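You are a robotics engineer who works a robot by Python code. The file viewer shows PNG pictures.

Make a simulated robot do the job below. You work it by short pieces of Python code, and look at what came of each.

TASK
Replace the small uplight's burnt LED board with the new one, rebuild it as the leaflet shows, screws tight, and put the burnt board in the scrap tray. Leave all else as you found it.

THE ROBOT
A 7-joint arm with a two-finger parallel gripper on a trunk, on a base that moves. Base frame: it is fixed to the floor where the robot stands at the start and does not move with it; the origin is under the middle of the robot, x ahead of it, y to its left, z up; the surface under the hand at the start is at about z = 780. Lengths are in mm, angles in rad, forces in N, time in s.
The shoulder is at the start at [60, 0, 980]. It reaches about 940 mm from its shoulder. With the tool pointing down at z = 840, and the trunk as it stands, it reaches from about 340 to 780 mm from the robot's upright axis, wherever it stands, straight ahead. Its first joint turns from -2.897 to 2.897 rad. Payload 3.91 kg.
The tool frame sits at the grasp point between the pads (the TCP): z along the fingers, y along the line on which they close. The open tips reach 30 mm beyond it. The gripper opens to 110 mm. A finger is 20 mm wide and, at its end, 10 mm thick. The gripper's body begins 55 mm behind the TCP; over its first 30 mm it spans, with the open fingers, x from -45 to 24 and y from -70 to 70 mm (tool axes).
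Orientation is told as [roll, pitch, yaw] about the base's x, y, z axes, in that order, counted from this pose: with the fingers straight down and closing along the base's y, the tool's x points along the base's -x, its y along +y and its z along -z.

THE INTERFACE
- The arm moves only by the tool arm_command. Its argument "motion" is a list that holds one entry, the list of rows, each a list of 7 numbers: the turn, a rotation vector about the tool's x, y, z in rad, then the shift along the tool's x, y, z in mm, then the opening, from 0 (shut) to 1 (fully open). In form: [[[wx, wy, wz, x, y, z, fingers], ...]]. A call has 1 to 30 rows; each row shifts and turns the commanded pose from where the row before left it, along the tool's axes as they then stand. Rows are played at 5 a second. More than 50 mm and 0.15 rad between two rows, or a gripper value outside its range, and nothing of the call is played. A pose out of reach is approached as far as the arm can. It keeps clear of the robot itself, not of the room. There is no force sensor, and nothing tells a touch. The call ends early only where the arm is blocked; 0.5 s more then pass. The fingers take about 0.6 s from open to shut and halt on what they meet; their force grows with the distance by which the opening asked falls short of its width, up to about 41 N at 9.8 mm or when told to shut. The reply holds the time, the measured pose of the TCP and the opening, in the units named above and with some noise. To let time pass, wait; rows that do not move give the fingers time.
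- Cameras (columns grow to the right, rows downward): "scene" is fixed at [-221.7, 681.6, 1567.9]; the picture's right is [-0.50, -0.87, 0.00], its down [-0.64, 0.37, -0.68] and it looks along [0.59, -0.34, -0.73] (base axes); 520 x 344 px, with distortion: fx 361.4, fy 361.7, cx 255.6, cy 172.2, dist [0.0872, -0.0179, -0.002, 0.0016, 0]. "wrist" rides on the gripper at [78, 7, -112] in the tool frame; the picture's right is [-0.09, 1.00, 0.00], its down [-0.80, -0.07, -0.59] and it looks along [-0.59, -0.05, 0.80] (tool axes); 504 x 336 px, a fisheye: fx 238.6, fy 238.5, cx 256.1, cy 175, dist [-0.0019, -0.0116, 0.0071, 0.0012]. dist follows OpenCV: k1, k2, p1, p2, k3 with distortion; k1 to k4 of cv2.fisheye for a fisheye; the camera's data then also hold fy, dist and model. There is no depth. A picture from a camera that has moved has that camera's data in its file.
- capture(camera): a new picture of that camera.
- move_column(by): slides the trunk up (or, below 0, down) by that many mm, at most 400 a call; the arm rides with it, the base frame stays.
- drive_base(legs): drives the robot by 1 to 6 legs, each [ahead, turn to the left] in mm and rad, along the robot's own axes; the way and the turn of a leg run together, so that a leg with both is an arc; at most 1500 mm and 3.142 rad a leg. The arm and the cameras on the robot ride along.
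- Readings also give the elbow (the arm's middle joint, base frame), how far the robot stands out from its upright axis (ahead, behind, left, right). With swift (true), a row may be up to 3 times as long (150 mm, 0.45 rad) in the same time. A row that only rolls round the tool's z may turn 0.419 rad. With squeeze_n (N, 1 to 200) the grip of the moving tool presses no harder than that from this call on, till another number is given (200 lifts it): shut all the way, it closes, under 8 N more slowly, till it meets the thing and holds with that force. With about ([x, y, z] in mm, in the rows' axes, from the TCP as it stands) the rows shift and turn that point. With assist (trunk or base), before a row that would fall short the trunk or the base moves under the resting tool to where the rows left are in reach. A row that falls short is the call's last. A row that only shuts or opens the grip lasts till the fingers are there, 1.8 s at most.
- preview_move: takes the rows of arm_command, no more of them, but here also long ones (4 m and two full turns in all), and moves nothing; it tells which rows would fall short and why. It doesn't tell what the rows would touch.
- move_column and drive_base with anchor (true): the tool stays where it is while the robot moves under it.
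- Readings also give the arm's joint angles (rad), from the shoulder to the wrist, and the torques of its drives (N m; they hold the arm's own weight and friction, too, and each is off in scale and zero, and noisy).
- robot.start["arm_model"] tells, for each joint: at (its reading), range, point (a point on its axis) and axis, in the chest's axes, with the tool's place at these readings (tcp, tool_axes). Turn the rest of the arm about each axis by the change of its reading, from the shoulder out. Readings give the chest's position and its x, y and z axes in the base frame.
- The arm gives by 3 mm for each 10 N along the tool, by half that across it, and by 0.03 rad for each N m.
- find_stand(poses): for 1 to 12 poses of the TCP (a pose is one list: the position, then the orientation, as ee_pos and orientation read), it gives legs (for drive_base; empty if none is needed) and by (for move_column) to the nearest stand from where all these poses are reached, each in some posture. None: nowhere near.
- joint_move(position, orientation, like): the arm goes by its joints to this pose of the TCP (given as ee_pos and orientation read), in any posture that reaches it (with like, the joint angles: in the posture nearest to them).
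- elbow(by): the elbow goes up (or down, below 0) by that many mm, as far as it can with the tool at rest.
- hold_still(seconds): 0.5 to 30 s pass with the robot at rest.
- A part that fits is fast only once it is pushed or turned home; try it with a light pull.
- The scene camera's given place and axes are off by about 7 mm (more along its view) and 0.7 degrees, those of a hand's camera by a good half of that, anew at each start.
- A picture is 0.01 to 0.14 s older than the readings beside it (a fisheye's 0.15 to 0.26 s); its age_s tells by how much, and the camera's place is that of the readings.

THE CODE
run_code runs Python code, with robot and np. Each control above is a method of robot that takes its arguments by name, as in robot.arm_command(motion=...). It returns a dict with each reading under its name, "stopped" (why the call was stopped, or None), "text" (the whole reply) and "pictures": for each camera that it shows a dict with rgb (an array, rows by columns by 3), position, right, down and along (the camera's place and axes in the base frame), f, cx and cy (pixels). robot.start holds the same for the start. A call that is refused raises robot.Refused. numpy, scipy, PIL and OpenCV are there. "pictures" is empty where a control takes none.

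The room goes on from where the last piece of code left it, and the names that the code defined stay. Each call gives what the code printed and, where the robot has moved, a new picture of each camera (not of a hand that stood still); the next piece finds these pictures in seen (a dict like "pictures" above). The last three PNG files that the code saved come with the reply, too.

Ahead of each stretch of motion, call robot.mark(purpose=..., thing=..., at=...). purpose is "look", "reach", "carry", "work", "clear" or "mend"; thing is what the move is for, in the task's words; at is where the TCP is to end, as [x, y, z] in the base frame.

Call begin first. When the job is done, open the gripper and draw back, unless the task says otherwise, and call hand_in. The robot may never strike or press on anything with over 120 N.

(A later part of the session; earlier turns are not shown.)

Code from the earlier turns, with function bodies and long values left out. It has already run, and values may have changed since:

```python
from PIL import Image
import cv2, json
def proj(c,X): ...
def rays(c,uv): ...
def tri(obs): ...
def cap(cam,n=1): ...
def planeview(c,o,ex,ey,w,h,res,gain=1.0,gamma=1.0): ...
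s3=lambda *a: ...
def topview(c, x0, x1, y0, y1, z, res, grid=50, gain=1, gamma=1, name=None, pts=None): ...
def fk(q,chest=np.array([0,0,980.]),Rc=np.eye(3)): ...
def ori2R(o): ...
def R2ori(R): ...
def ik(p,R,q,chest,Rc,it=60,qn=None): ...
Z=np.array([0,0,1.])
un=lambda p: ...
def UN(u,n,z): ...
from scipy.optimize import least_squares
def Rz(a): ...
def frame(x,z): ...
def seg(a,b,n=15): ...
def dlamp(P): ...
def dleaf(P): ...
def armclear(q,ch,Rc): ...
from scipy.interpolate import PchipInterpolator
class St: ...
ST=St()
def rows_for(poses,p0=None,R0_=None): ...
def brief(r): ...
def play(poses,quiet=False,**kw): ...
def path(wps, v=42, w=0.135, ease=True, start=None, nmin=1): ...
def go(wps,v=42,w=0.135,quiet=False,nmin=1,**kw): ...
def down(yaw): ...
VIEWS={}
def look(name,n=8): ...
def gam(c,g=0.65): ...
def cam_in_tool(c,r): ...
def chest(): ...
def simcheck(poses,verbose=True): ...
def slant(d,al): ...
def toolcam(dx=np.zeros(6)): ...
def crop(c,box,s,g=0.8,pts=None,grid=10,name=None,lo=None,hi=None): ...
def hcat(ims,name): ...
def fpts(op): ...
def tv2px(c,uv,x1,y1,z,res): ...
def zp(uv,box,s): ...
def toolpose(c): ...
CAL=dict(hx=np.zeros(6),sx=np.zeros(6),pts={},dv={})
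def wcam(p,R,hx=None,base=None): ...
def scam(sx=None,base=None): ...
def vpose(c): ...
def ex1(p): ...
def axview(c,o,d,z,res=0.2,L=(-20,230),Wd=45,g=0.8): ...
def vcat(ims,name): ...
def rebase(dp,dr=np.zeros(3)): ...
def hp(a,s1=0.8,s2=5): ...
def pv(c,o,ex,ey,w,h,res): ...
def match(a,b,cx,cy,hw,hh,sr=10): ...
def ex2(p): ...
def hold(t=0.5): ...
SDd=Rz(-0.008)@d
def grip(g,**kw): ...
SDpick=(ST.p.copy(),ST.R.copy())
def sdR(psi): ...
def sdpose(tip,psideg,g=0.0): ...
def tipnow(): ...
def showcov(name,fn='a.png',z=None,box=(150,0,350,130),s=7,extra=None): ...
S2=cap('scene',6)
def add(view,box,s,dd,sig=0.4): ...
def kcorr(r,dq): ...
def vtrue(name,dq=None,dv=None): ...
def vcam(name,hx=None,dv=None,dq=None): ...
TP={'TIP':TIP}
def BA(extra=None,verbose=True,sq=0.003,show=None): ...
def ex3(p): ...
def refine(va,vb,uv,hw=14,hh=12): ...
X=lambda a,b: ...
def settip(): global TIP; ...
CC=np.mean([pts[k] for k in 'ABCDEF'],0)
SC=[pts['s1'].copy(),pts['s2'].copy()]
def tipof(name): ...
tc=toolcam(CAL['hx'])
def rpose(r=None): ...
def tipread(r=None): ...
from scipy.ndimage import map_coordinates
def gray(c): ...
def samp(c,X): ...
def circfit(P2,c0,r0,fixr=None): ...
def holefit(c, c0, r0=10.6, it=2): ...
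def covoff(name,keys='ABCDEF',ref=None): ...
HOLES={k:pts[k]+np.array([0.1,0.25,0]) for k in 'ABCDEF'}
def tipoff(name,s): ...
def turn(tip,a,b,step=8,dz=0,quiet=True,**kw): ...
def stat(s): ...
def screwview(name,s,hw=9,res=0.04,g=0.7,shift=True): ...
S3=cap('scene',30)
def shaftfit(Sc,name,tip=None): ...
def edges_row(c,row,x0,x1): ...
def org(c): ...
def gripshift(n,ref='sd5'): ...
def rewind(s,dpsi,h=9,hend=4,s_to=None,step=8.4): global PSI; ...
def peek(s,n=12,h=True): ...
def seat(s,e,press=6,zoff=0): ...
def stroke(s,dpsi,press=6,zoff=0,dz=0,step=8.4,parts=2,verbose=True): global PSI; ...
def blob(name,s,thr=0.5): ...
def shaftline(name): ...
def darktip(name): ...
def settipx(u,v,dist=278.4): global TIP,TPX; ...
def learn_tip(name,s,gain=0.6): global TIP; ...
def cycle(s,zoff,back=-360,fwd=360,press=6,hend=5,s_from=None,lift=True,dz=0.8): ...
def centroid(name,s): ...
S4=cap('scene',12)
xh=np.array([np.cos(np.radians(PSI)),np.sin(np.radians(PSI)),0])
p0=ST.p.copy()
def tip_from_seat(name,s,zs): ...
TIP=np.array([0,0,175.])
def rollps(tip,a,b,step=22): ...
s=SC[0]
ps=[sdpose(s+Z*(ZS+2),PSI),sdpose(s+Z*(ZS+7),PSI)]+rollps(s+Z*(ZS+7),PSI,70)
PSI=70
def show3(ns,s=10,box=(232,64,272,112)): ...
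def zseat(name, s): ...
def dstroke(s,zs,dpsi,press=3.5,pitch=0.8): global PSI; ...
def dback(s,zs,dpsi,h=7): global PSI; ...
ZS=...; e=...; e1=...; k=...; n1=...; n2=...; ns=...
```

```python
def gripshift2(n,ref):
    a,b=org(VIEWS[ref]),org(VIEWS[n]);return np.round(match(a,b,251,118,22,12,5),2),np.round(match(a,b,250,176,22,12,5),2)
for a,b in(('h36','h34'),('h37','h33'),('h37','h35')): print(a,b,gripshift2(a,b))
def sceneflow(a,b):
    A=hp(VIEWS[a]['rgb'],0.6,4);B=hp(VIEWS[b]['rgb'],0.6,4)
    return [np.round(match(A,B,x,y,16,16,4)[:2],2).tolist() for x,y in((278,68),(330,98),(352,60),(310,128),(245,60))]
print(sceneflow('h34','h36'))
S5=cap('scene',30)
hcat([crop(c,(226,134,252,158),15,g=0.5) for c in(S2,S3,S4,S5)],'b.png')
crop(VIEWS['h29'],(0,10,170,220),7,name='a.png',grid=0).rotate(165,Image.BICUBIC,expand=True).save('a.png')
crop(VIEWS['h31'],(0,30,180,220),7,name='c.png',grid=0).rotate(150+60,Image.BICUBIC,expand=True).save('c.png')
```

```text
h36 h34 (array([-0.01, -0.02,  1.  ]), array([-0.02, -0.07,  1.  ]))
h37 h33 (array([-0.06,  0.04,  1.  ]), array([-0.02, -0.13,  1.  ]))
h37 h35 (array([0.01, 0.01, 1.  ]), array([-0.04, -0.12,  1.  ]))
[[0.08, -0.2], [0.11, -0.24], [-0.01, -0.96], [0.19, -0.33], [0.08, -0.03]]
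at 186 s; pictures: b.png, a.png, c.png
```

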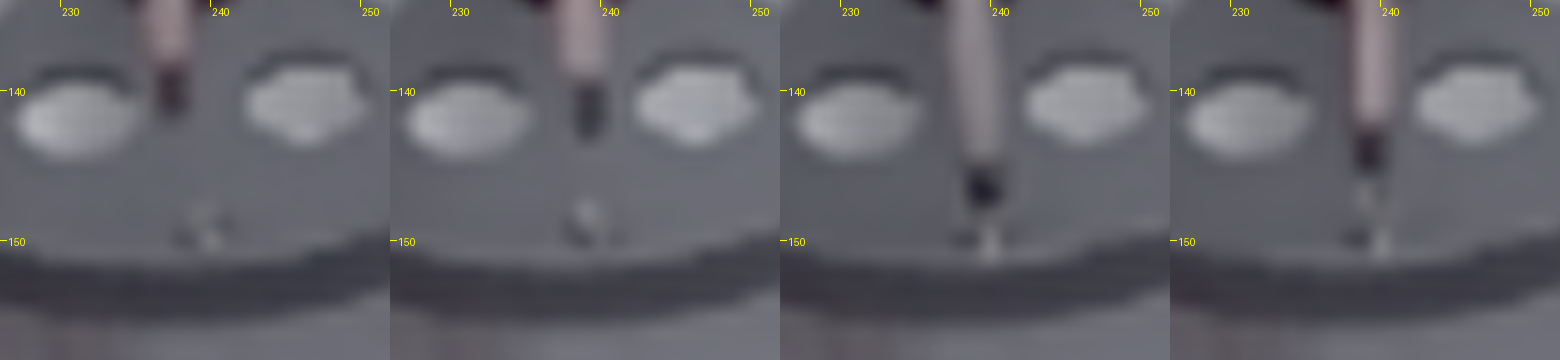

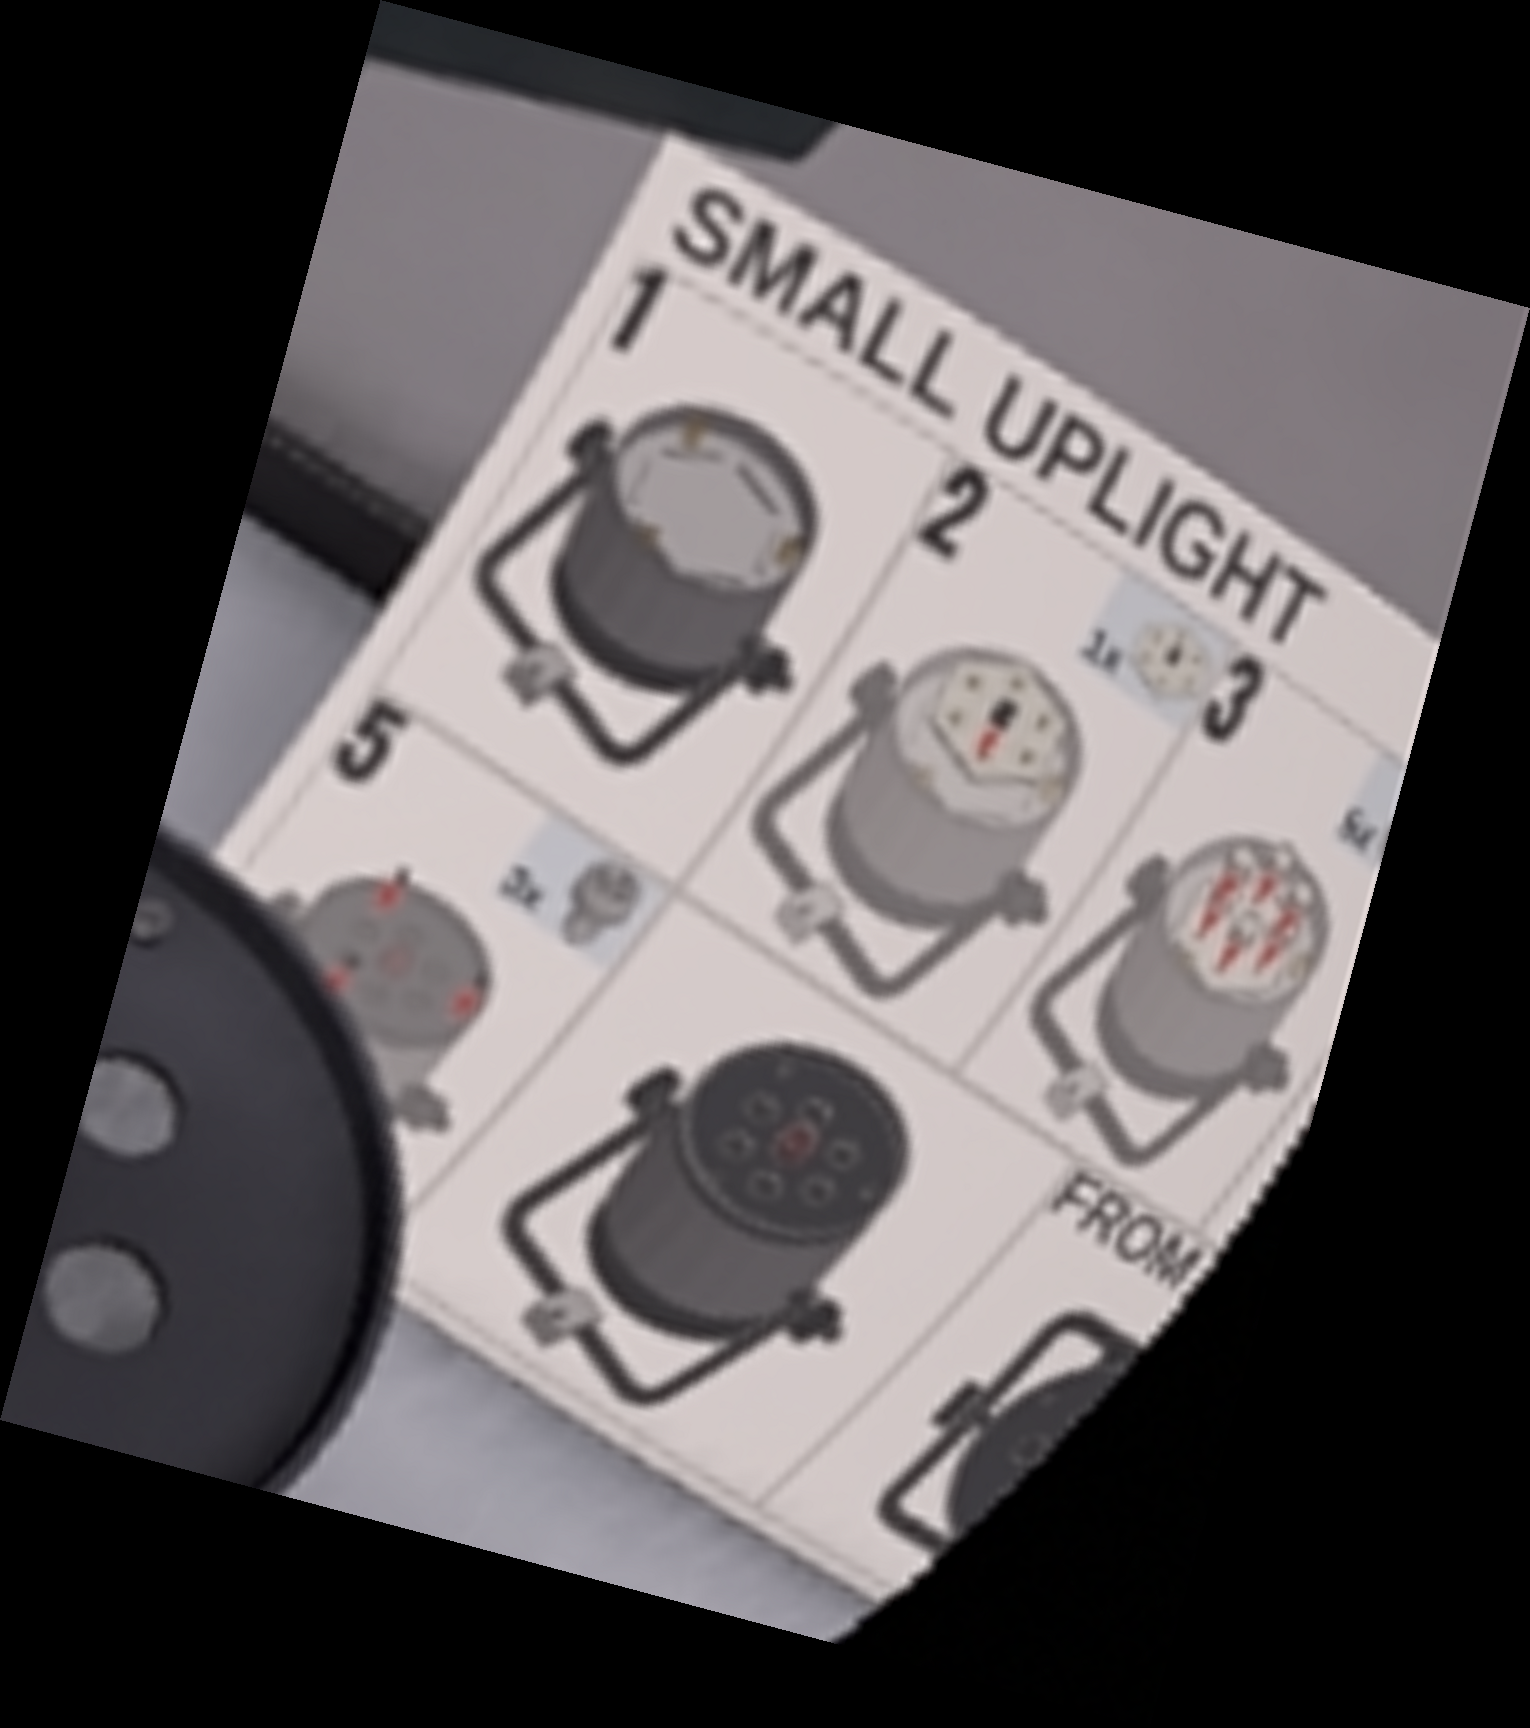

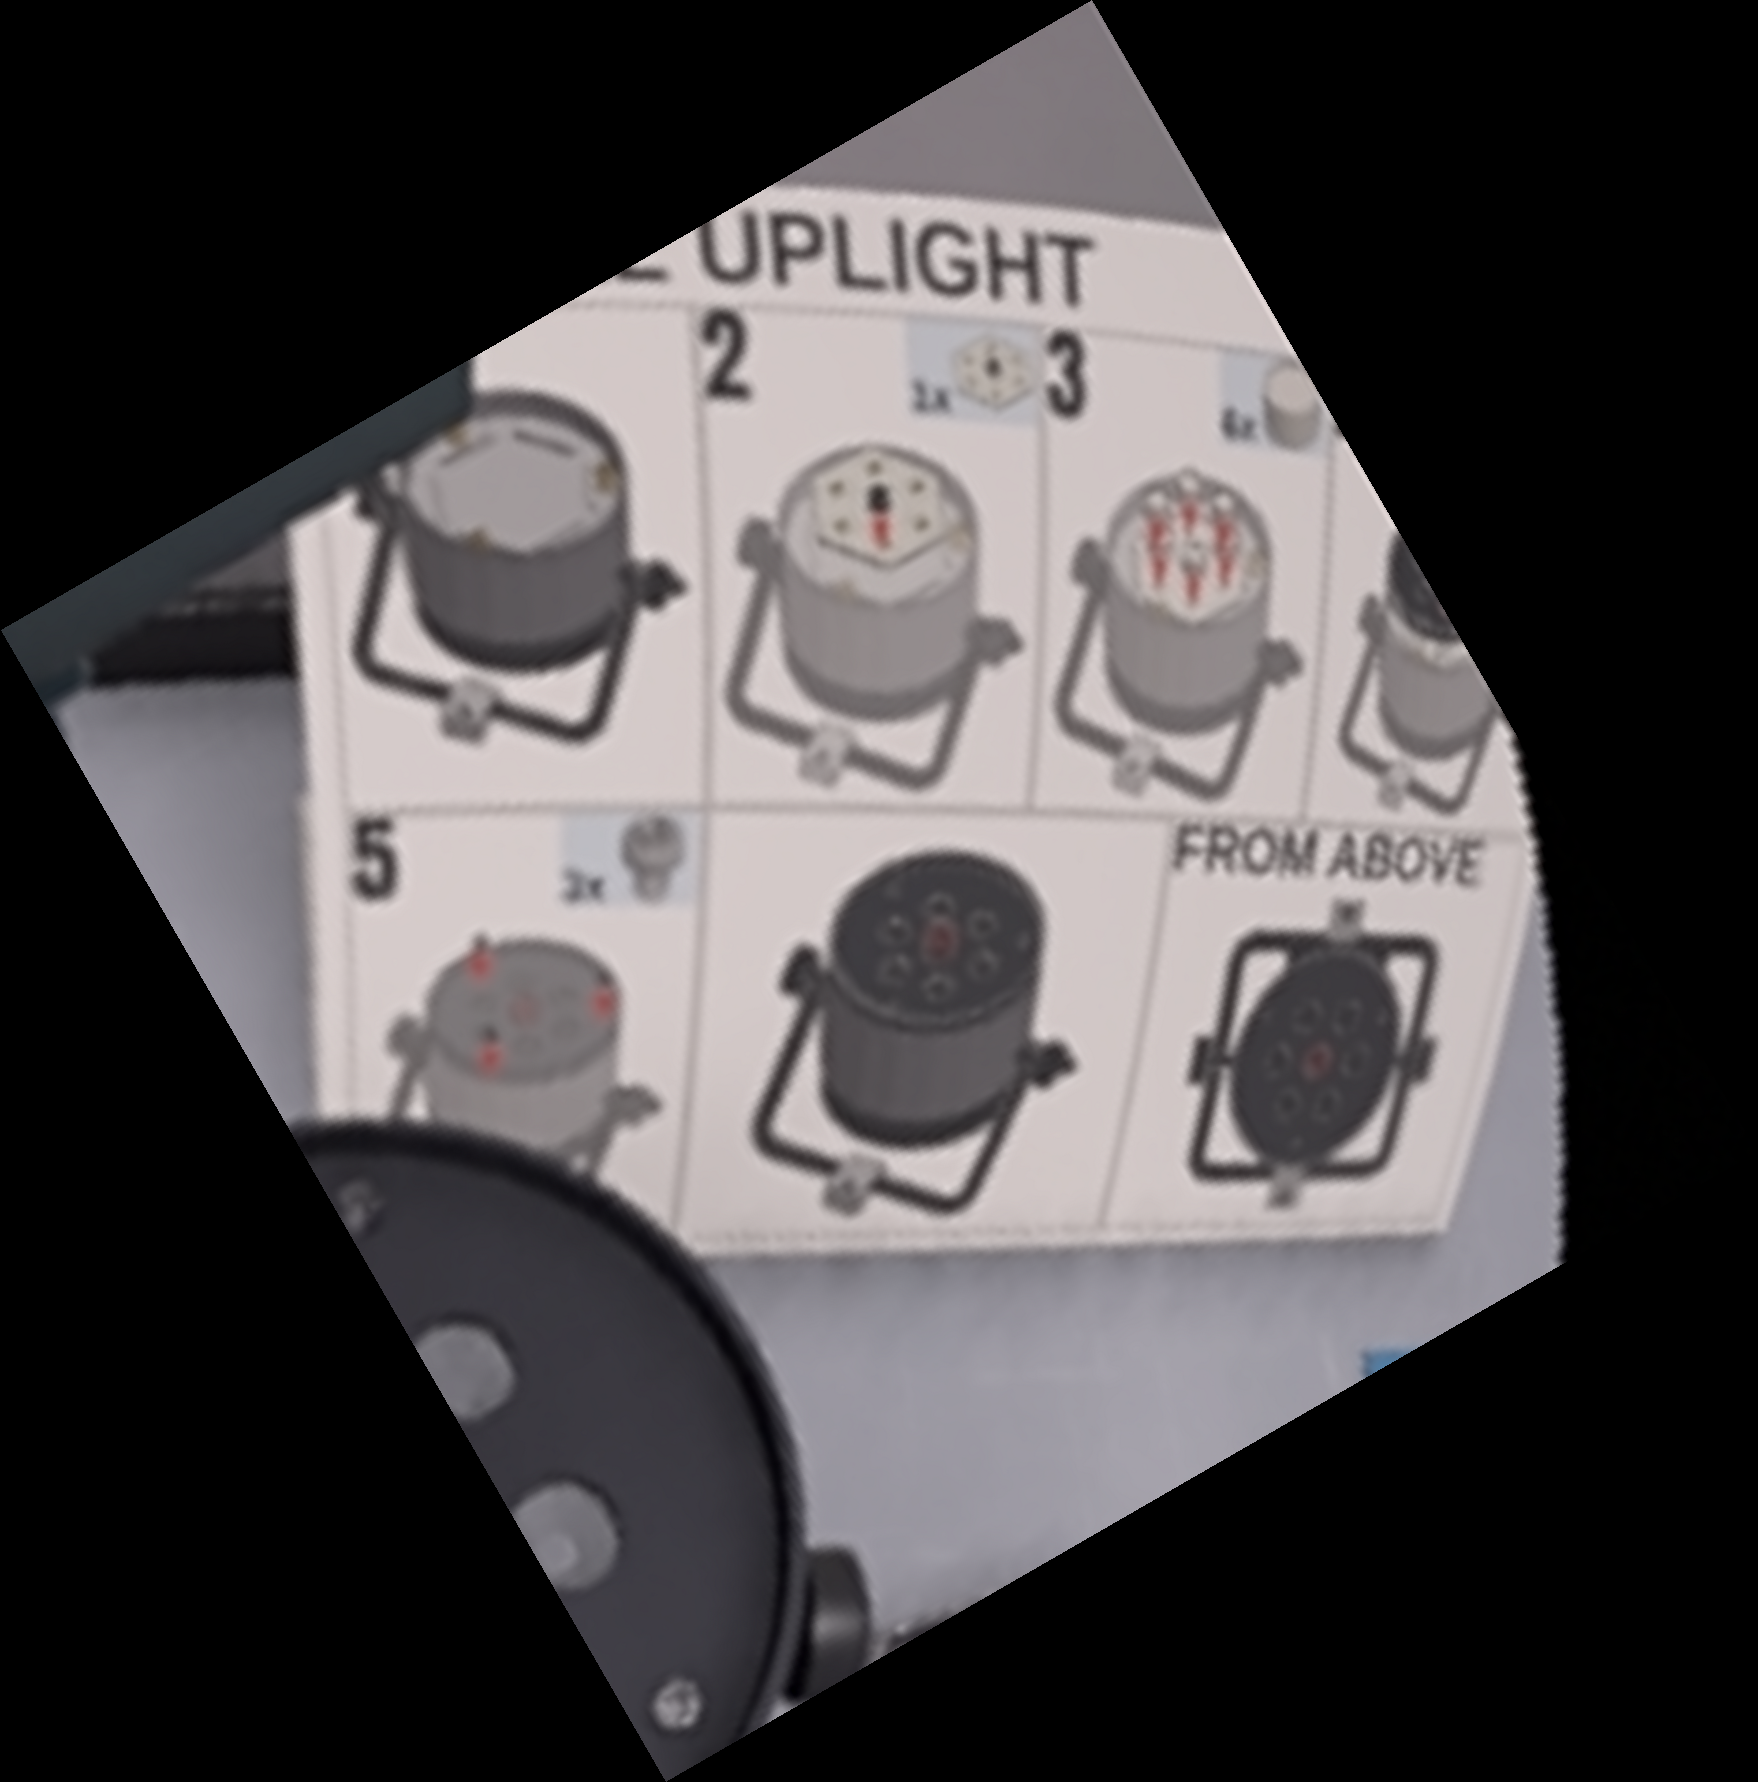

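```python
# second screw's place from the in-line views, where it shows fully
for n in('h1','h7','h31','h33','h35','h37'): print(n,centroid(n,SC[1]))
for n in('h31','h33','h37','h36'): print(n,centroid(n,SC[2]))
s=SC[1];ps=path([sdpose((SC[0]+s)/2+Z*22,60),sdpose(s+Z*7,50)],v=30)
print(robot.preview_move(motion=[rows_for(ps)])['text'])
robot.mark(purpose='reach',thing='second screw',at=list(map(float,ps[-1][0])))
play(ps,quiet=True);PSI=50
n2,e,k=peek(s);print('hover',n2,e,k);stat(s);show3([n2],16)
```

```text
h1 rad 0.10 lat 0.02 R 4.44 rise -0.1
h7 rad -0.04 lat -0.29 R 4.30 rise 0.1
h31 rad -0.40 lat -0.29 R 4.26 rise 1.2
h33 rad 0.48 lat -0.55 R 4.45 rise -0.8
h35 rad 0.01 lat -0.83 R 4.79 rise -0.0
h37 rad 0.31 lat -0.61 R 4.44 rise -0.6
h31 rad 0.98 lat -1.74 R 4.14 rise -1.7
h33 rad 0.51 lat -0.08 R 4.39 rise -1.5
h37 rad 0.29 lat -0.26 R 4.33 rise -0.9
h36 rad 0.92 lat -0.56 R 4.12 rise -2.7
every row is in reach
hover h38 [ 0.06 -2.39  6.85] 4
psi 50 tip [-0.46 -0.27  6.14] tau [-0.19  1.92  1.34 -7.8   0.05  0.03 -0.01] q [ 2.37  0.21  2.1   2.15 -0.2   1.1   2.97] yawerr -4 31.3
at 188 s; pictures: scene, wrist, a.png
```

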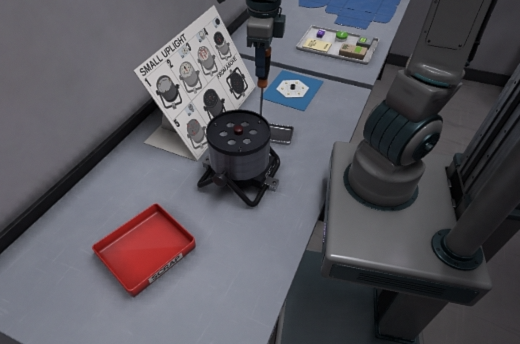

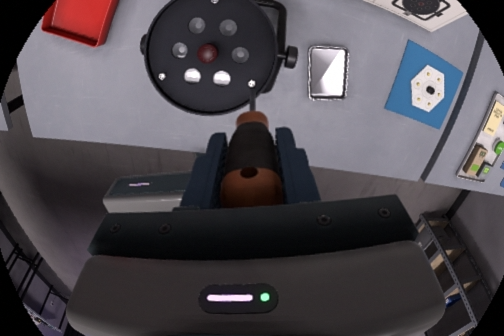

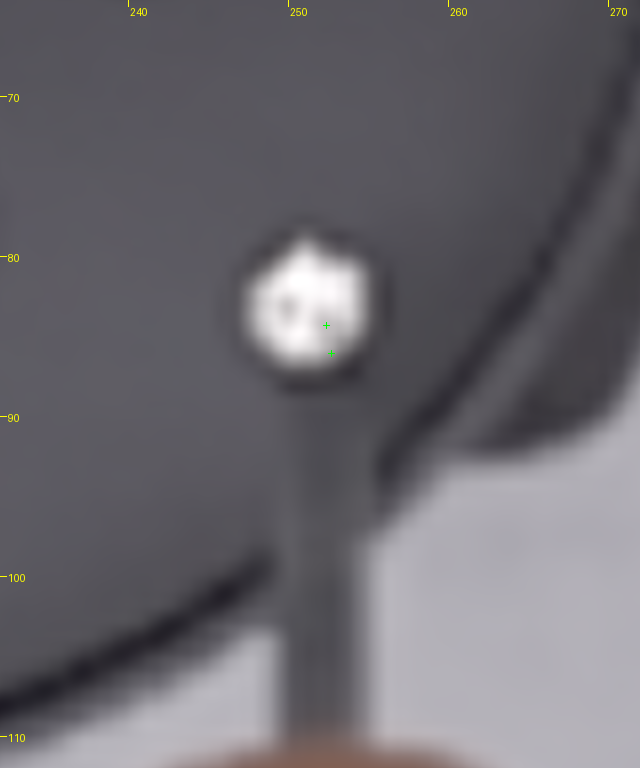

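```python
def cenvec(name,s):
    t=centroid(name,s).split();ra,la=float(t[1]),float(t[3]);c=vcam(name);v=(c['position']-s)*[1,1,0];v/=np.linalg.norm(v);return v*ra+np.cross(Z,v)*la
dv_=cenvec('h38',s);print(dv_,centroid('h38',s));SC[1]=SC[1]+dv_*0.7;s=SC[1]
e,_=tipoff('h38',s);rebase(s+e-tipnow());ZS=-2.0;ns=[]
def loosen(s,n,name,last_back=True,press=3.5):
    global ZS,ns
    for i in range(n):
        robot.mark(purpose='work',thing=name,at=list(map(float,sdpose(s+Z*ZS,PSI)[0])))
        dstroke(s,ZS,360,press=press);n1,e1,k=peek(s);z=zseat(n1,s);print('end',n1,e1,k,'z %.2f'%z);stat(s);ZS=0.5*(ZS+0.8)+0.5*z;ns.append(n1)
        if np.hypot(*e1[:2])>1.8: print('off centre');return False
        if i==n-1 and not last_back: break
        dback(s,ZS,-360);n2,e,k=peek(s);print('hover',n2,e,k,'want %.1f'%(ZS+7));ns.append(n2)
        if np.hypot(*e[:2])>2.5: return False
        rebase((s+e-tipnow())*0.6)
    return True
loosen(s,2,'second screw',press=4.2);show3(ns,10)
```

```text
[0.23 0.45 0.  ] rad 0.48 lat 0.17 R 4.43 rise -1.9
end h39 [ 0.73 -0.48 -0.82] 6 z -1.21
psi 410 tip [ 1.22  1.54 -0.95] tau [ -0.29 -10.87   4.    -2.31   0.46  -0.74  -0.02] q [ 1.55  1.15  2.08  2.16 -0.95  1.72 -2.38] yawerr -3 31.3
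hover h40 [-0.1   0.76  7.16] 6 want 5.8
end h41 [ 0.65 -0.58 -0.11] 6 z -0.13
psi 410 tip [ 1.12  2.15 -0.25] tau [ -0.39 -10.67   4.07  -2.49   0.43  -0.78  -0.01] q [ 1.56  1.13  2.07  2.16 -0.94  1.7  -2.4 ] yawerr -7 31.3
hover h42 [-0.8   1.41  6.22] 6 want 6.7
at 208 s; pictures: scene, wrist, a.png
```

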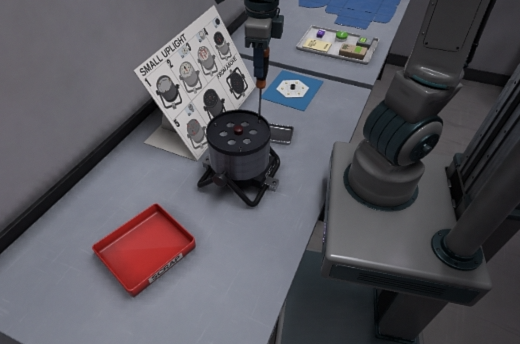

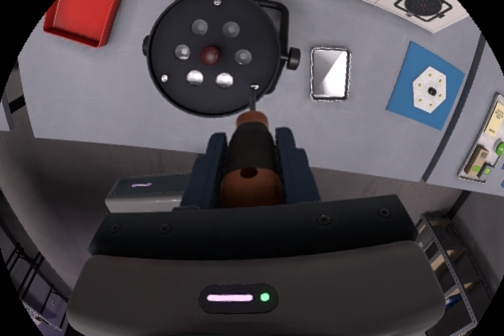

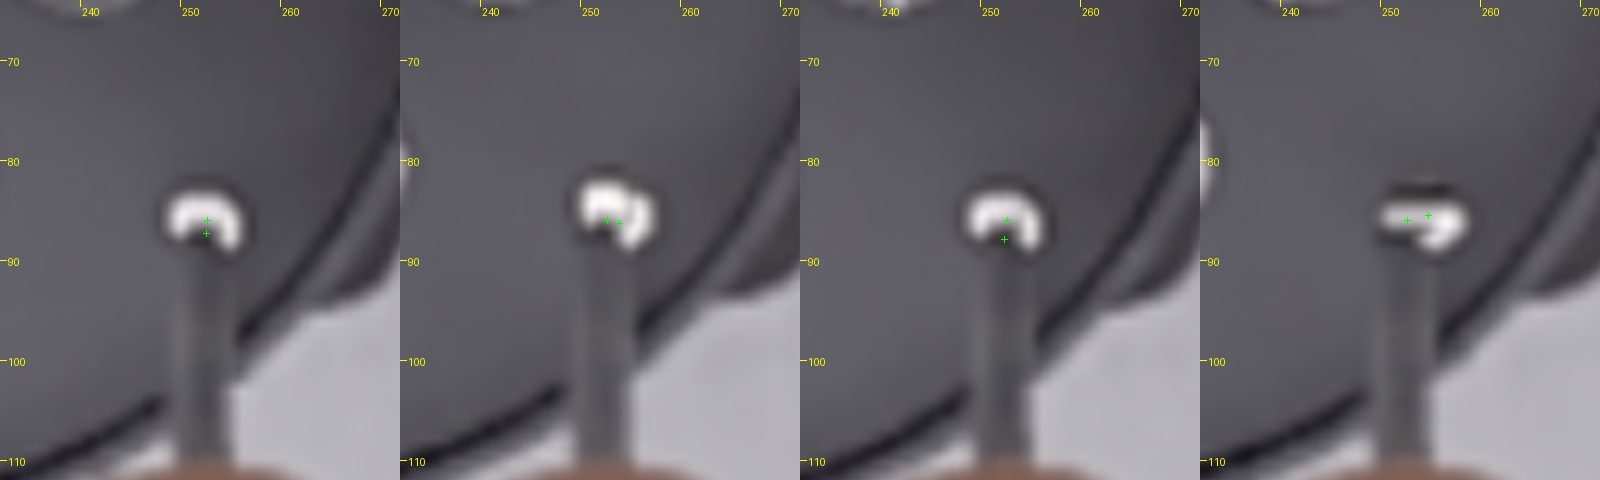

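```python
SC[1]=SC[1]+np.array([0.5,-0.4,0]);s=SC[1]
e,_=tipoff('h42',s);rebase((s+e-tipnow())*0.7)
ns=[];loosen(s,3,'second screw',last_back=False);show3(ns,8)
```

```text
end h43 [-0.09  0.07  0.13] 6 z 0.20
psi 410 tip [-0.23  1.98  0.24] tau [  0.05 -11.35   4.81  -2.99   0.09  -0.14   0.01] q [ 1.58  1.11  2.07  2.16 -0.93  1.68 -2.41] yawerr -11 31.3
hover h44 [0.67 0.54 8.43] 5 want 7.4
end h45 [-0.19  0.12  0.78] 6 z 0.86
psi 410 tip [1.37 1.94 0.94] tau [  0.34 -11.58   4.71  -2.79   0.18   0.22  -0.02] q [ 1.57  1.14  2.08  2.16 -0.94  1.71 -2.39] yawerr -11 31.3
hover h46 [-0.32 -0.06  7.39] 5 want 8.0
end h47 [-0.21  0.14  1.87] 5 z 1.99
psi 410 tip [0.49 2.   2.14] tau [  0.1  -11.63   4.84  -3.16  -0.13   0.07   0.  ] q [ 1.59  1.11  2.07  2.15 -0.92  1.68 -2.42] yawerr -10 31.4
at 233 s; pictures: scene, wrist, a.png
```

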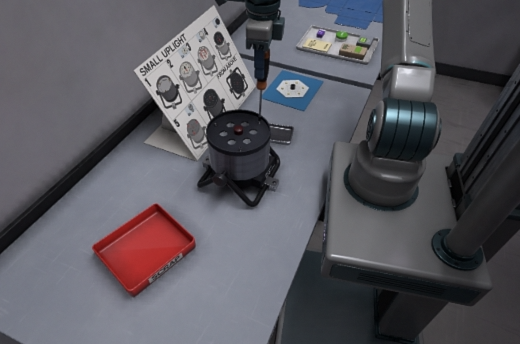

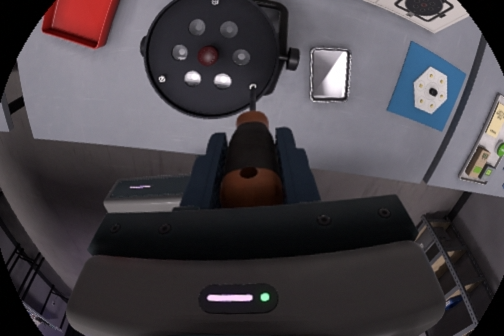

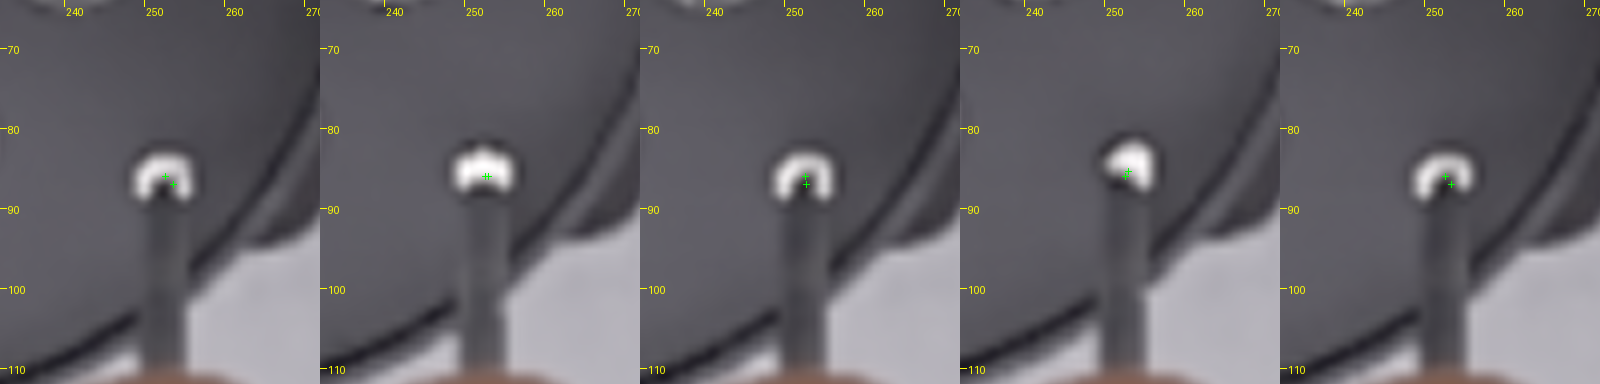

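```python
dback(s,ZS,-360);n2,e,k=peek(s);print('hover',n2,e,k,'want %.1f'%(ZS+7));rebase((s+e-tipnow())*0.6)
ns=[];loosen(s,1,'second screw',last_back=False)
def relscale(a,b):
    # similarity between two views of the cover: scale tells the change of height
    A=hp(VIEWS[a]['rgb'],0.6,4);B=hp(VIEWS[b]['rgb'],0.6,4);c=vcam(a)
    P_=[proj(c,x)[0] for x in [HOLES[k] for k in 'ABCDEF']+[CC+Z*12]+[CC+np.array([np.cos(t),np.sin(t),0])*80 for t in np.arange(0,6.28,0.35)]]
    x0=[p for p in P_ if 20<p[1]<190 and not(228<p[0]<276 and p[1]>66)]
    mask=np.zeros(A.shape,np.uint8);hull=cv2.convexHull(np.int32(proj(c,[CC+np.array([np.cos(t),np.sin(t),0])*83 for t in np.arange(0,6.28,0.1)])));cv2.fillConvexPoly(mask,hull,1);mask[76:,240:266]=0;mask[105:,200:310]=0;mask[:6]=0
    yy,xx=np.nonzero(mask);ry=rays(c,np.c_[xx,yy]);X=c['position']+ry*((941-c['position'][2])/ry[:,2])[:,None];va=A[yy,xx]
    def f(x):
        p=proj(c,(X-CC)@Rz(x[3]/100).T+CC-x[:3]);return map_coordinates(B,[p[:,1],p[:,0]],order=3)*x[4]-va
    r_=least_squares(f,[0,0,0,0,1],loss='soft_l1',f_scale=2,diff_step=None,x_scale=[1,1,3,1,0.1],max_nfev=12);return np.round(r_.x,2)
for a,b in(('h34','h36'),('h39','h41'),('h41','h43'),('h43','h45'),('h45','h47'),('h47',ns[0])): print(a,b,relscale(a,b))
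```

```text
hover h48 [-0.35 -0.3   8.47] 5 want 8.9
end h49 [-0.49  0.49  1.72] 6 z 1.82
psi 410 tip [1.18 2.55 1.93] tau [ -0.11 -11.96   5.27  -3.44   0.01  -0.1    0.02] q [ 1.58  1.11  2.07  2.15 -0.92  1.68 -2.42] yawerr -7 31.3
h34 h36 [-0.38 -0.39 -0.11  0.42  1.  ]
h39 h41 [0.06 0.   0.43 0.16 1.  ]
h41 h43 [0.15 0.41 1.69 0.04 1.  ]
h43 h45 [0.02 0.   0.72 0.22 0.99]
h45 h47 [-0.26  0.06  1.55 -0.39  1.01]
h47 h49 [-0.28  0.22 -0.06 -0.19  1.  ]
at 243 s; pictures: scene, wrist
```

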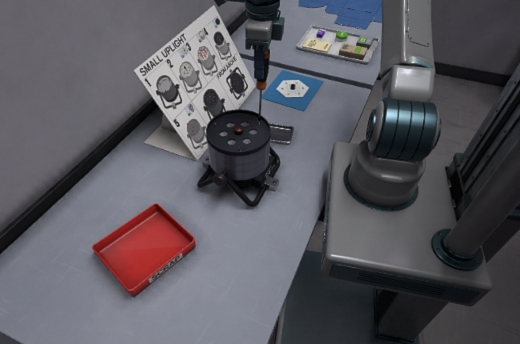

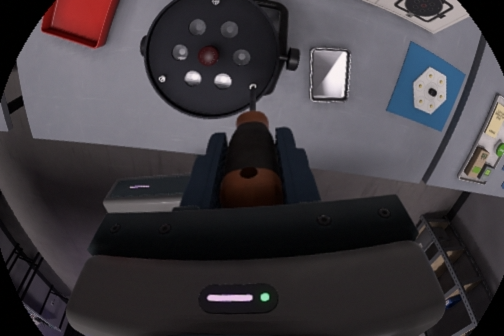

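```python
SC[2]=SC[2]+0.5*(cenvec('h33',SC[2])+cenvec('h37',SC[2]))
def transfer(s0,z0,s1,z1,psi1,h=18):
    global PSI
    ps=[sdpose(s0+Z*(z0+2),PSI),sdpose(s0+Z*(z0+8),PSI)]
    n=max(6,int(np.ceil(abs(psi1-PSI)/22+0.8)));w=np.ones(n);w[0]=w[-1]=0.6;f=np.cumsum(w)/w.sum()
    for x in f:
        m=np.clip((x-0.05)/0.8,0,1);sm=m*m*(3-2*m);ps.append(sdpose(s0+(s1-s0)*sm+Z*((z0+8)*(1-x)+z1*x+(h-8)*np.sin(np.pi*x)**0.7*(x<0.999)),PSI+(psi1-PSI)*x) if x<0.999 else sdpose(s1+Z*z1,psi1))
    return ps
s=SC[2];ps=transfer(SC[1],ZS,s,7,60)
print(robot.preview_move(motion=[rows_for(ps)])['text'])
robot.mark(purpose='reach',thing='third screw',at=list(map(float,ps[-1][0])))
play(ps,quiet=True,swift=True);PSI=60
n2,e,k=peek(s);print('hover',n2,e,k,centroid(n2,s));stat(s);show3([n2],16)
```

```text
every row is in reach
hover h50 [0.99 0.48 7.14] 2 rad 0.60 lat 0.61 R 4.05 rise -2.3
psi 60 tip [1.37 1.2  7.64] tau [  0.16 -10.53   1.27  -7.9    0.01   0.05   0.02] q [ 0.86  0.2   0.73  1.87 -0.15  1.13  2.88] yawerr -4 31.3
at 248 s; pictures: scene, wrist, a.png
```

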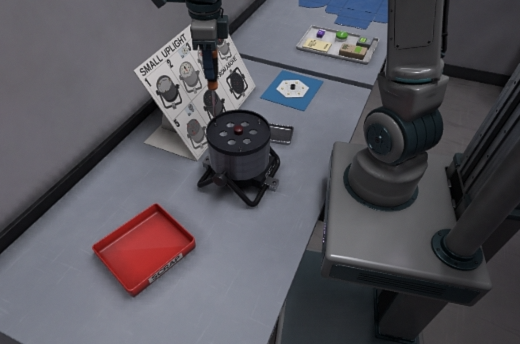

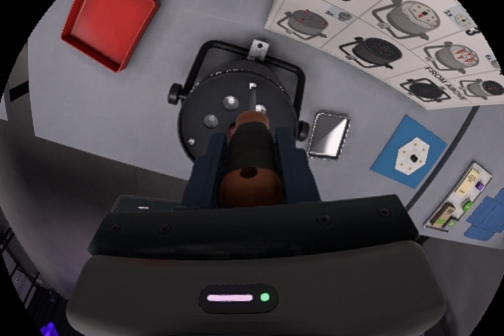

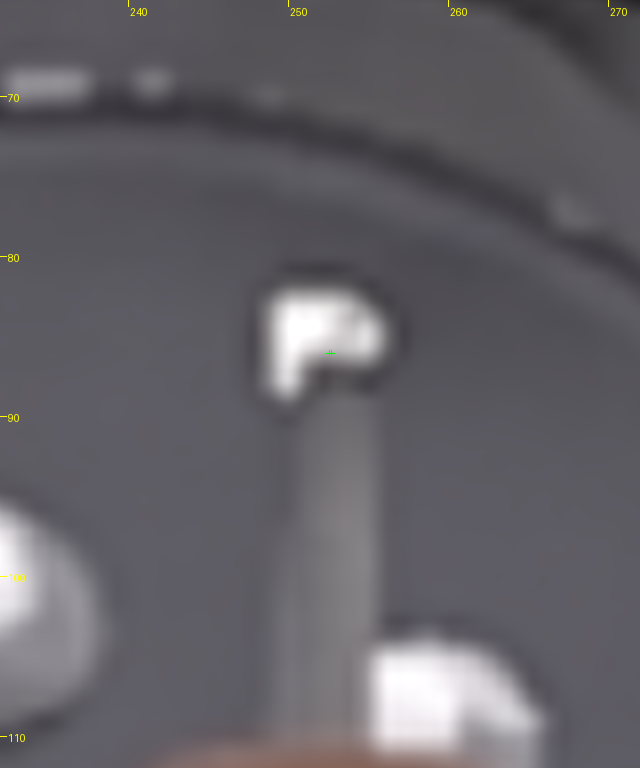

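```python
rebase(s+e*np.array([0.85,0.85,1])-tipnow());ZS=-2.0;ns=[]
loosen(s,2,'third screw',press=4.0);show3(ns,10)
```

```text
end h51 [-0.1  -0.09 -2.  ] 2 z -1.84
psi 420 tip [ 0.92  1.37 -1.56] tau [  0.27 -13.65   5.58  -2.56  -0.13   0.07   0.01] q [ 1.23  1.15  1.92  1.89 -1.07  1.73 -2.54] yawerr -10 31.4
hover h52 [ 0.07 -0.24  6.43] 2 want 5.5
end h53 [ 0.22  0.12 -0.34] 2 z -0.03
psi 420 tip [2.16 1.65 0.54] tau [  0.12 -12.96   4.65  -2.09   0.1   -0.13   0.02] q [ 1.22  1.16  1.92  1.88 -1.07  1.75 -2.54] yawerr -6 31.3
hover h54 [ 0.42 -0.17  7.24] 2 want 6.6
at 268 s; pictures: scene, wrist, a.png
```

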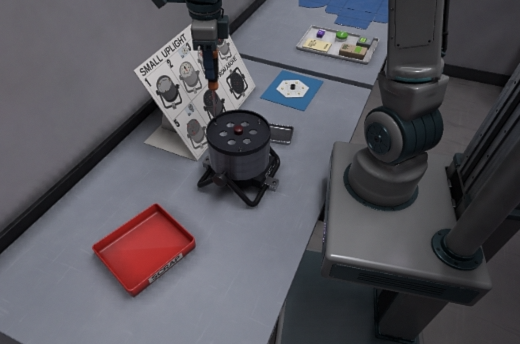

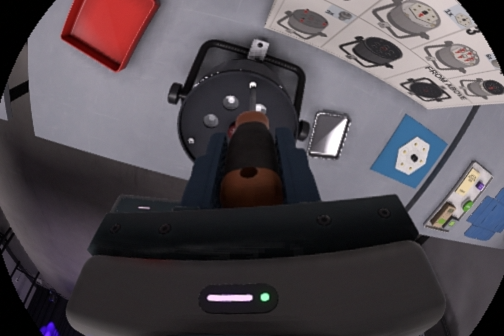

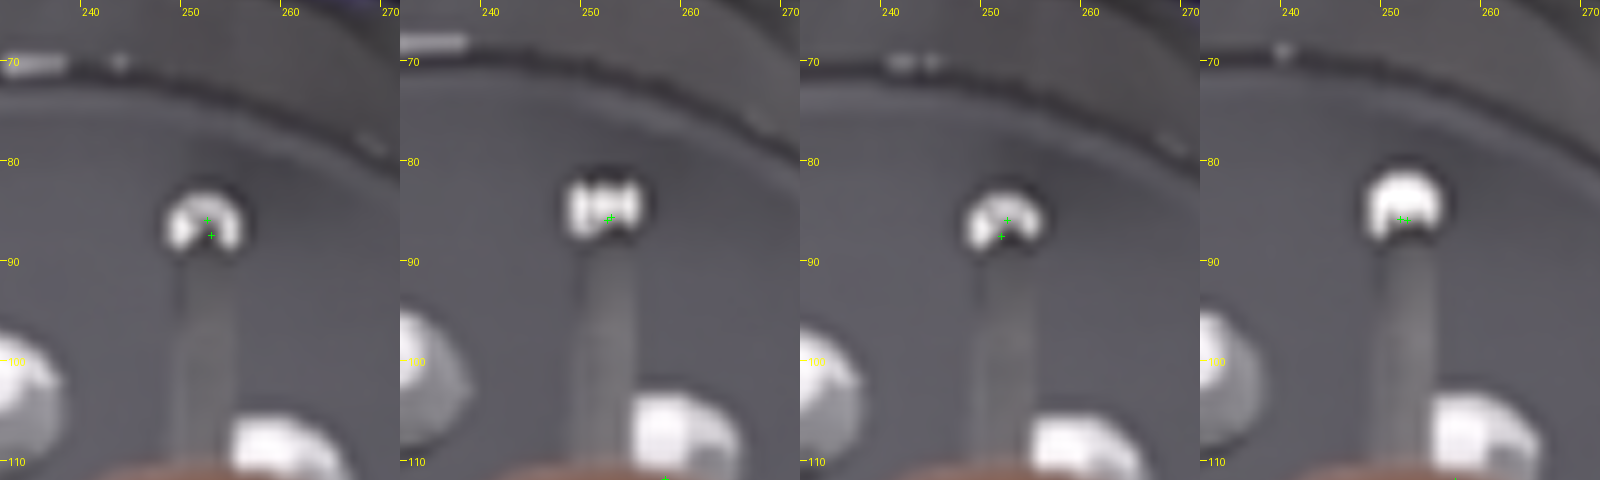

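```python
ns=[];loosen(s,3,'third screw',last_back=False);show3(ns,8)
crop(VIEWS[ns[-1]],(215,100,290,210),8,name='b.png',g=0.5)
```

```text
end h55 [0.25 0.11 0.31] 2 z 0.30
psi 420 tip [0.9  1.18 0.24] tau [ -0.14 -13.11   5.02  -1.7    0.44  -0.04   0.  ] q [ 1.22  1.16  1.93  1.88 -1.07  1.75 -2.54] yawerr -11 31.3
hover h56 [-0.43 -0.21  6.61] 2 want 7.4
end h57 [0.55 0.34 1.92] 2 z 1.95
psi 420 tip [2.16 2.71 1.94] tau [ -0.07 -12.89   4.68  -2.24   0.02  -0.01  -0.02] q [ 1.24  1.12  1.9   1.88 -1.05  1.71 -2.56] yawerr -12 31.3
hover h58 [ 0.19 -0.21  7.76] 2 want 8.6
end h59 [0.34 0.19 2.01] 2 z 1.97
psi 420 tip [0.91 1.14 1.84] tau [ -0.07 -13.65   5.86  -2.4    0.26   0.12   0.  ] q [ 1.24  1.13  1.91  1.88 -1.05  1.72 -2.56] yawerr -9 31.3
at 294 s; pictures: scene, wrist, a.png, b.png
```

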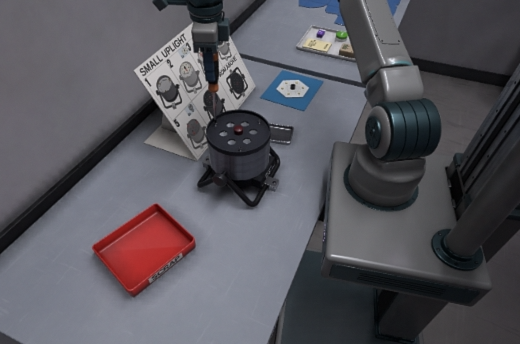

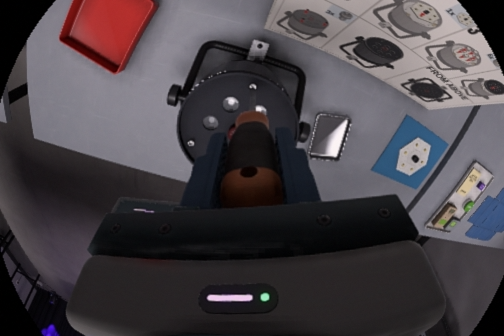

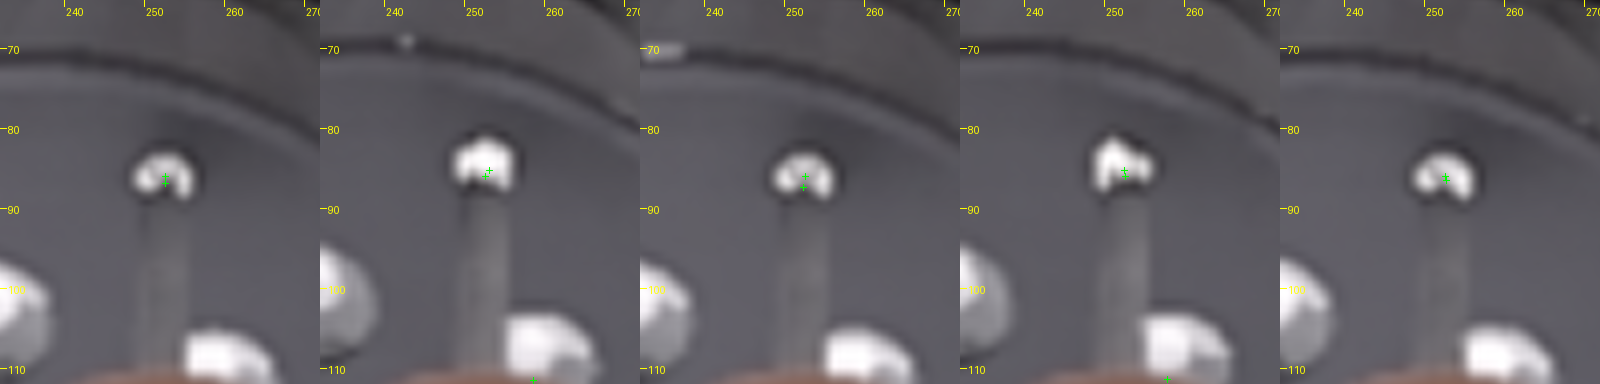

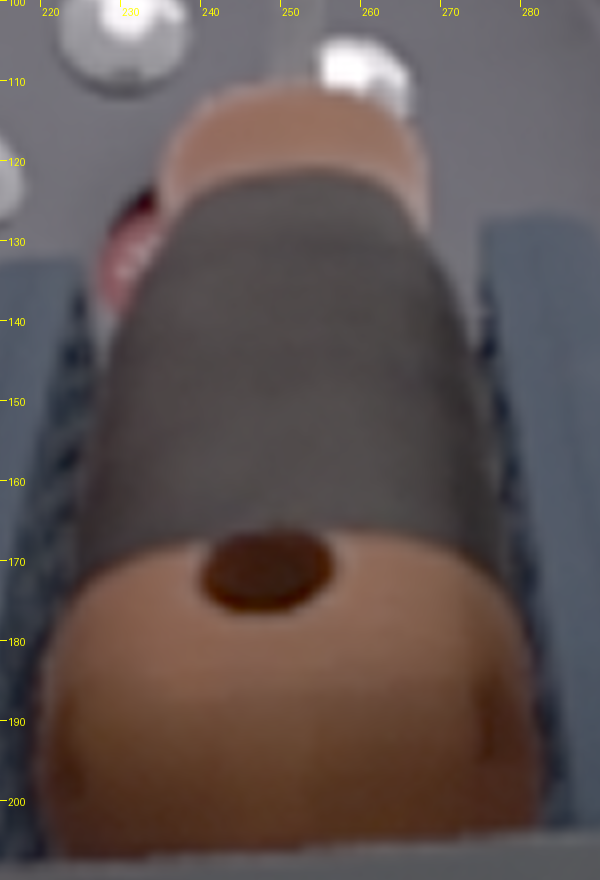

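```python
ry=rays(tc,[248.3,171.2])[0];Lh=np.hypot(193.0,15.3)
tt=np.linspace(80,160,801);Pq=tc['position']+ry*tt[:,None];Hq=Pq[np.argmin(np.abs(np.linalg.norm(Pq-TIP,axis=1)-Lh))];print('hole',Hq)
def tilted(psi,beta):
    xh=np.array([np.cos(np.radians(psi)),np.sin(np.radians(psi)),0]);b=np.radians(beta);return frame(xh*np.sin(b)+Z*np.cos(b),xh*np.cos(b)-Z*np.sin(b))
PSD=np.degrees(np.arctan2(SDd[1],SDd[0]));print(PSD,np.abs(tilted(PSD,24)-SDpick[1]).max())
SDtip=CAL['pts']['sdtip'].copy();ZT=777.0
def curve(keys,n):
    # keys: rows of (t, tip xyz, psi, beta); smooth in all
    K=np.array([np.r_[k[0],k[1],k[2],k[3]] for k in keys]);F=PchipInterpolator(K[:,0],K[:,1:]);w=np.ones(n);w[0]=w[-1]=0.5;w[1]=w[-2]=0.85;out=[]
    for x in np.cumsum(w)/w.sum():
        v=F(min(x,1));R=tilted(v[3],v[4]);out.append((v[:3]-R@TIP,R,0))
    return out
def steps(ps):
    r_=np.array(rows_for(ps));print('max turn',np.linalg.norm(r_[:,:3],axis=1).max().round(3),'max shift',np.linalg.norm(r_[:,3:6],axis=1).max().round(1),len(r_))
ps=[sdpose(s+Z*5,PSI),sdpose(s+Z*16,PSI)]
ps+=curve([(0,s+Z*16,420,90),(0.2,s+np.array([-25,30,45]),345,90),(0.5,np.array([400,590,985.]),215,78),(0.78,np.array([355,820,880.]),140,44),(1,np.r_[SDtip[:2],ZT+14],PSD,24)],26)
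steps(ps);simcheck(ps);print(robot.preview_move(motion=[rows_for(ps)])['text'])
for p,R,g in ps[::2]: print(p,p+R@TIP,round(dlamp((p+R@TIP)[None])),round(dleaf(np.array([p,p+R@TIP,p+R@[0,70,-70],p+R@[0,-70,-70]]))))
```

```text
hole [ 10.7    0.09 -18.32]
125.34573967279442 2.220446049250313e-16
max turn 0.333 max shift 33.1 28
rows 28 arm clearance lamp/leaf [ 88. 100.] q end [0.54 1.47 1.03 1.27 0.22 0.62 1.32] qmin [ 0.23  0.55  0.79  0.8  -1.04  0.62 -2.58] qmax [1.26 1.47 1.93 1.87 0.22 1.75 1.58]
every row is in reach
[ 473.48  403.53 1125.47] [473.48 403.53 950.47] 0 156
[ 471.22  404.   1140.74] [471.22 404.   965.74] 6 165
[ 462.32  412.14 1155.41] [462.32 412.14 980.41] 20 175
[ 451.78  428.19 1164.85] [451.78 428.19 989.85] 30 182
[ 438.64  452.33 1165.25] [440.07 451.16 990.26] 31 186
[ 424.83  499.09 1163.99] [427.03 489.54 989.26] 53 193
[ 422.32  558.1  1161.1 ] [413.41 537.93 987.5 ] 96 210
[ 429.8   610.87 1156.18] [400. 590. 985.] 147 237
[ 444.18  662.94 1133.6 ] [385.94 654.71 968.79] 211 251
[ 456.93  705.65 1085.23] [371.52 731.17 934.64] 289 237
[ 454.79  731.56 1026.35] [359.23 798.22 895.77] 357 241
[447.11 746.07 974.22] [350.8  840.54 862.75] 400 248
[437.08 757.34 922.83] [344.1  873.13 830.23] 433 258
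[431.43 765.08 875.03] [339.74 893.54 799.43] 454 262
at 294 s; pictures: scene, wrist
```

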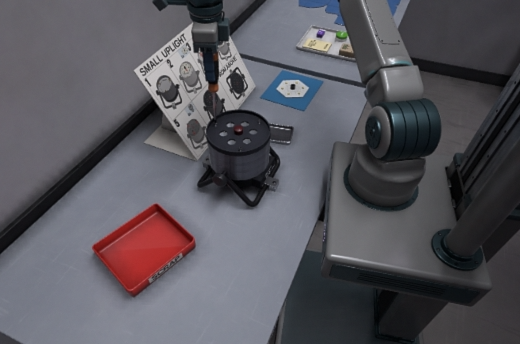

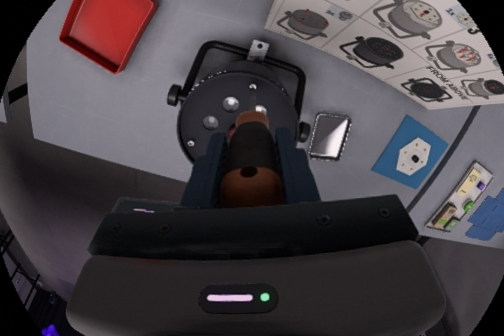

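```python
robot.mark(purpose='carry',thing='screwdriver',at=list(map(float,SDpick[0])))
play(ps[:17],swift=True);print(ST.r['elbow'],un(np.array(ST.r['elbow'])))
rest=ps[17:];simcheck(rest+[(SDpick[0],SDpick[1],0)])
```

```text
t 297.4 pos [ 445.1  662.1 1134.4] err [ 0.92 -0.84  0.8 ] rot err(mrad) [-1. -4. -5.] open 31.3 
   q [ 0.24  0.89  0.8   0.87 -0.29  1.72  1.09] tau [  0.47 -22.82   4.33  -6.5    0.38   0.24   0.  ] chest z 1079.3 
[368.9, 352.5, 1300.4] [ -74.42  504.77 1300.4 ]
rows 12 arm clearance lamp/leaf [48. 72.] q end [0.54 1.58 1.01 1.2  0.2  0.65 1.24] qmin [ 0.23  0.97  0.79  0.79 -0.21  0.62  1.24] qmax [0.54 1.58 1.02 1.3  0.23 1.69 1.58]
at 297 s; pictures: scene, wrist
```

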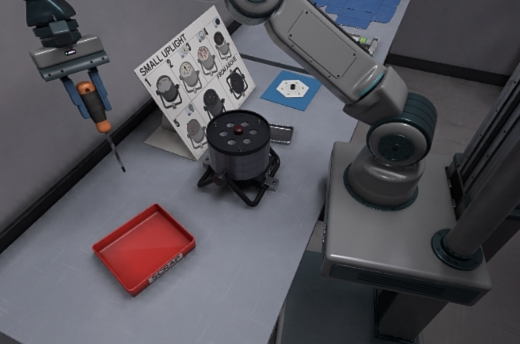

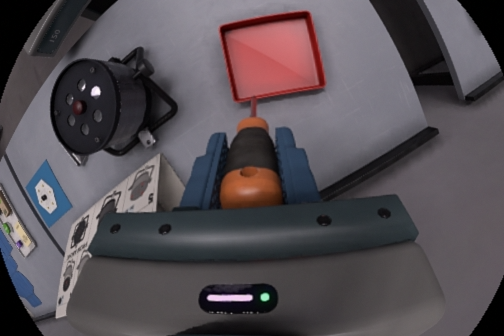

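```python
ch,Rc=chest()
for qn in(0.8,0.4,0,-0.3):
    q,e=ik(ST.p,ST.R,ST.r['joint angles'],ch,Rc,qn=qn);print(qn,q,fk(q,ch,Rc)[2][3])
r=robot.elbow(by=50);ST.r=r;brief(r);print(r['elbow'])
simcheck(rest+[(SDpick[0],SDpick[1],0)])
```

```text
0.8 [ 0.24  0.89  0.8   0.88 -0.29  1.72  1.09] [ 367.61  352.76 1299.76]
0.4 [ 0.09  0.81  0.4   0.88 -0.01  1.7   0.94] [ 335.17  368.51 1316.64]
0 [-0.08  0.78  0.    0.88  0.25  1.72  0.81] [ 304.48  388.47 1321.91]
-0.3 [-0.21  0.8  -0.3   0.88  0.44  1.75  0.71] [ 283.    405.59 1318.98]
t 298.3 pos [ 445.2  662.  1134.5] err [ 1.02 -0.94  0.9 ] rot err(mrad) [-3. -7. -2.] open 31.3 
   q [ 0.14  0.83  0.52  0.88 -0.1   1.7   0.98] tau [  0.91 -22.61   2.84  -7.28   0.32   0.23  -0.03] chest z 1079.7 
[342.5, 363.5, 1315.5]
rows 12 arm clearance lamp/leaf [68. 82.] q end [0.45 1.48 0.79 1.2  0.58 0.7  1.02] qmin [0.14 0.91 0.51 0.8  0.01 0.68 1.02] qmax [0.45 1.48 0.81 1.3  0.6  1.68 1.44]
at 298 s; pictures: scene, wrist
```

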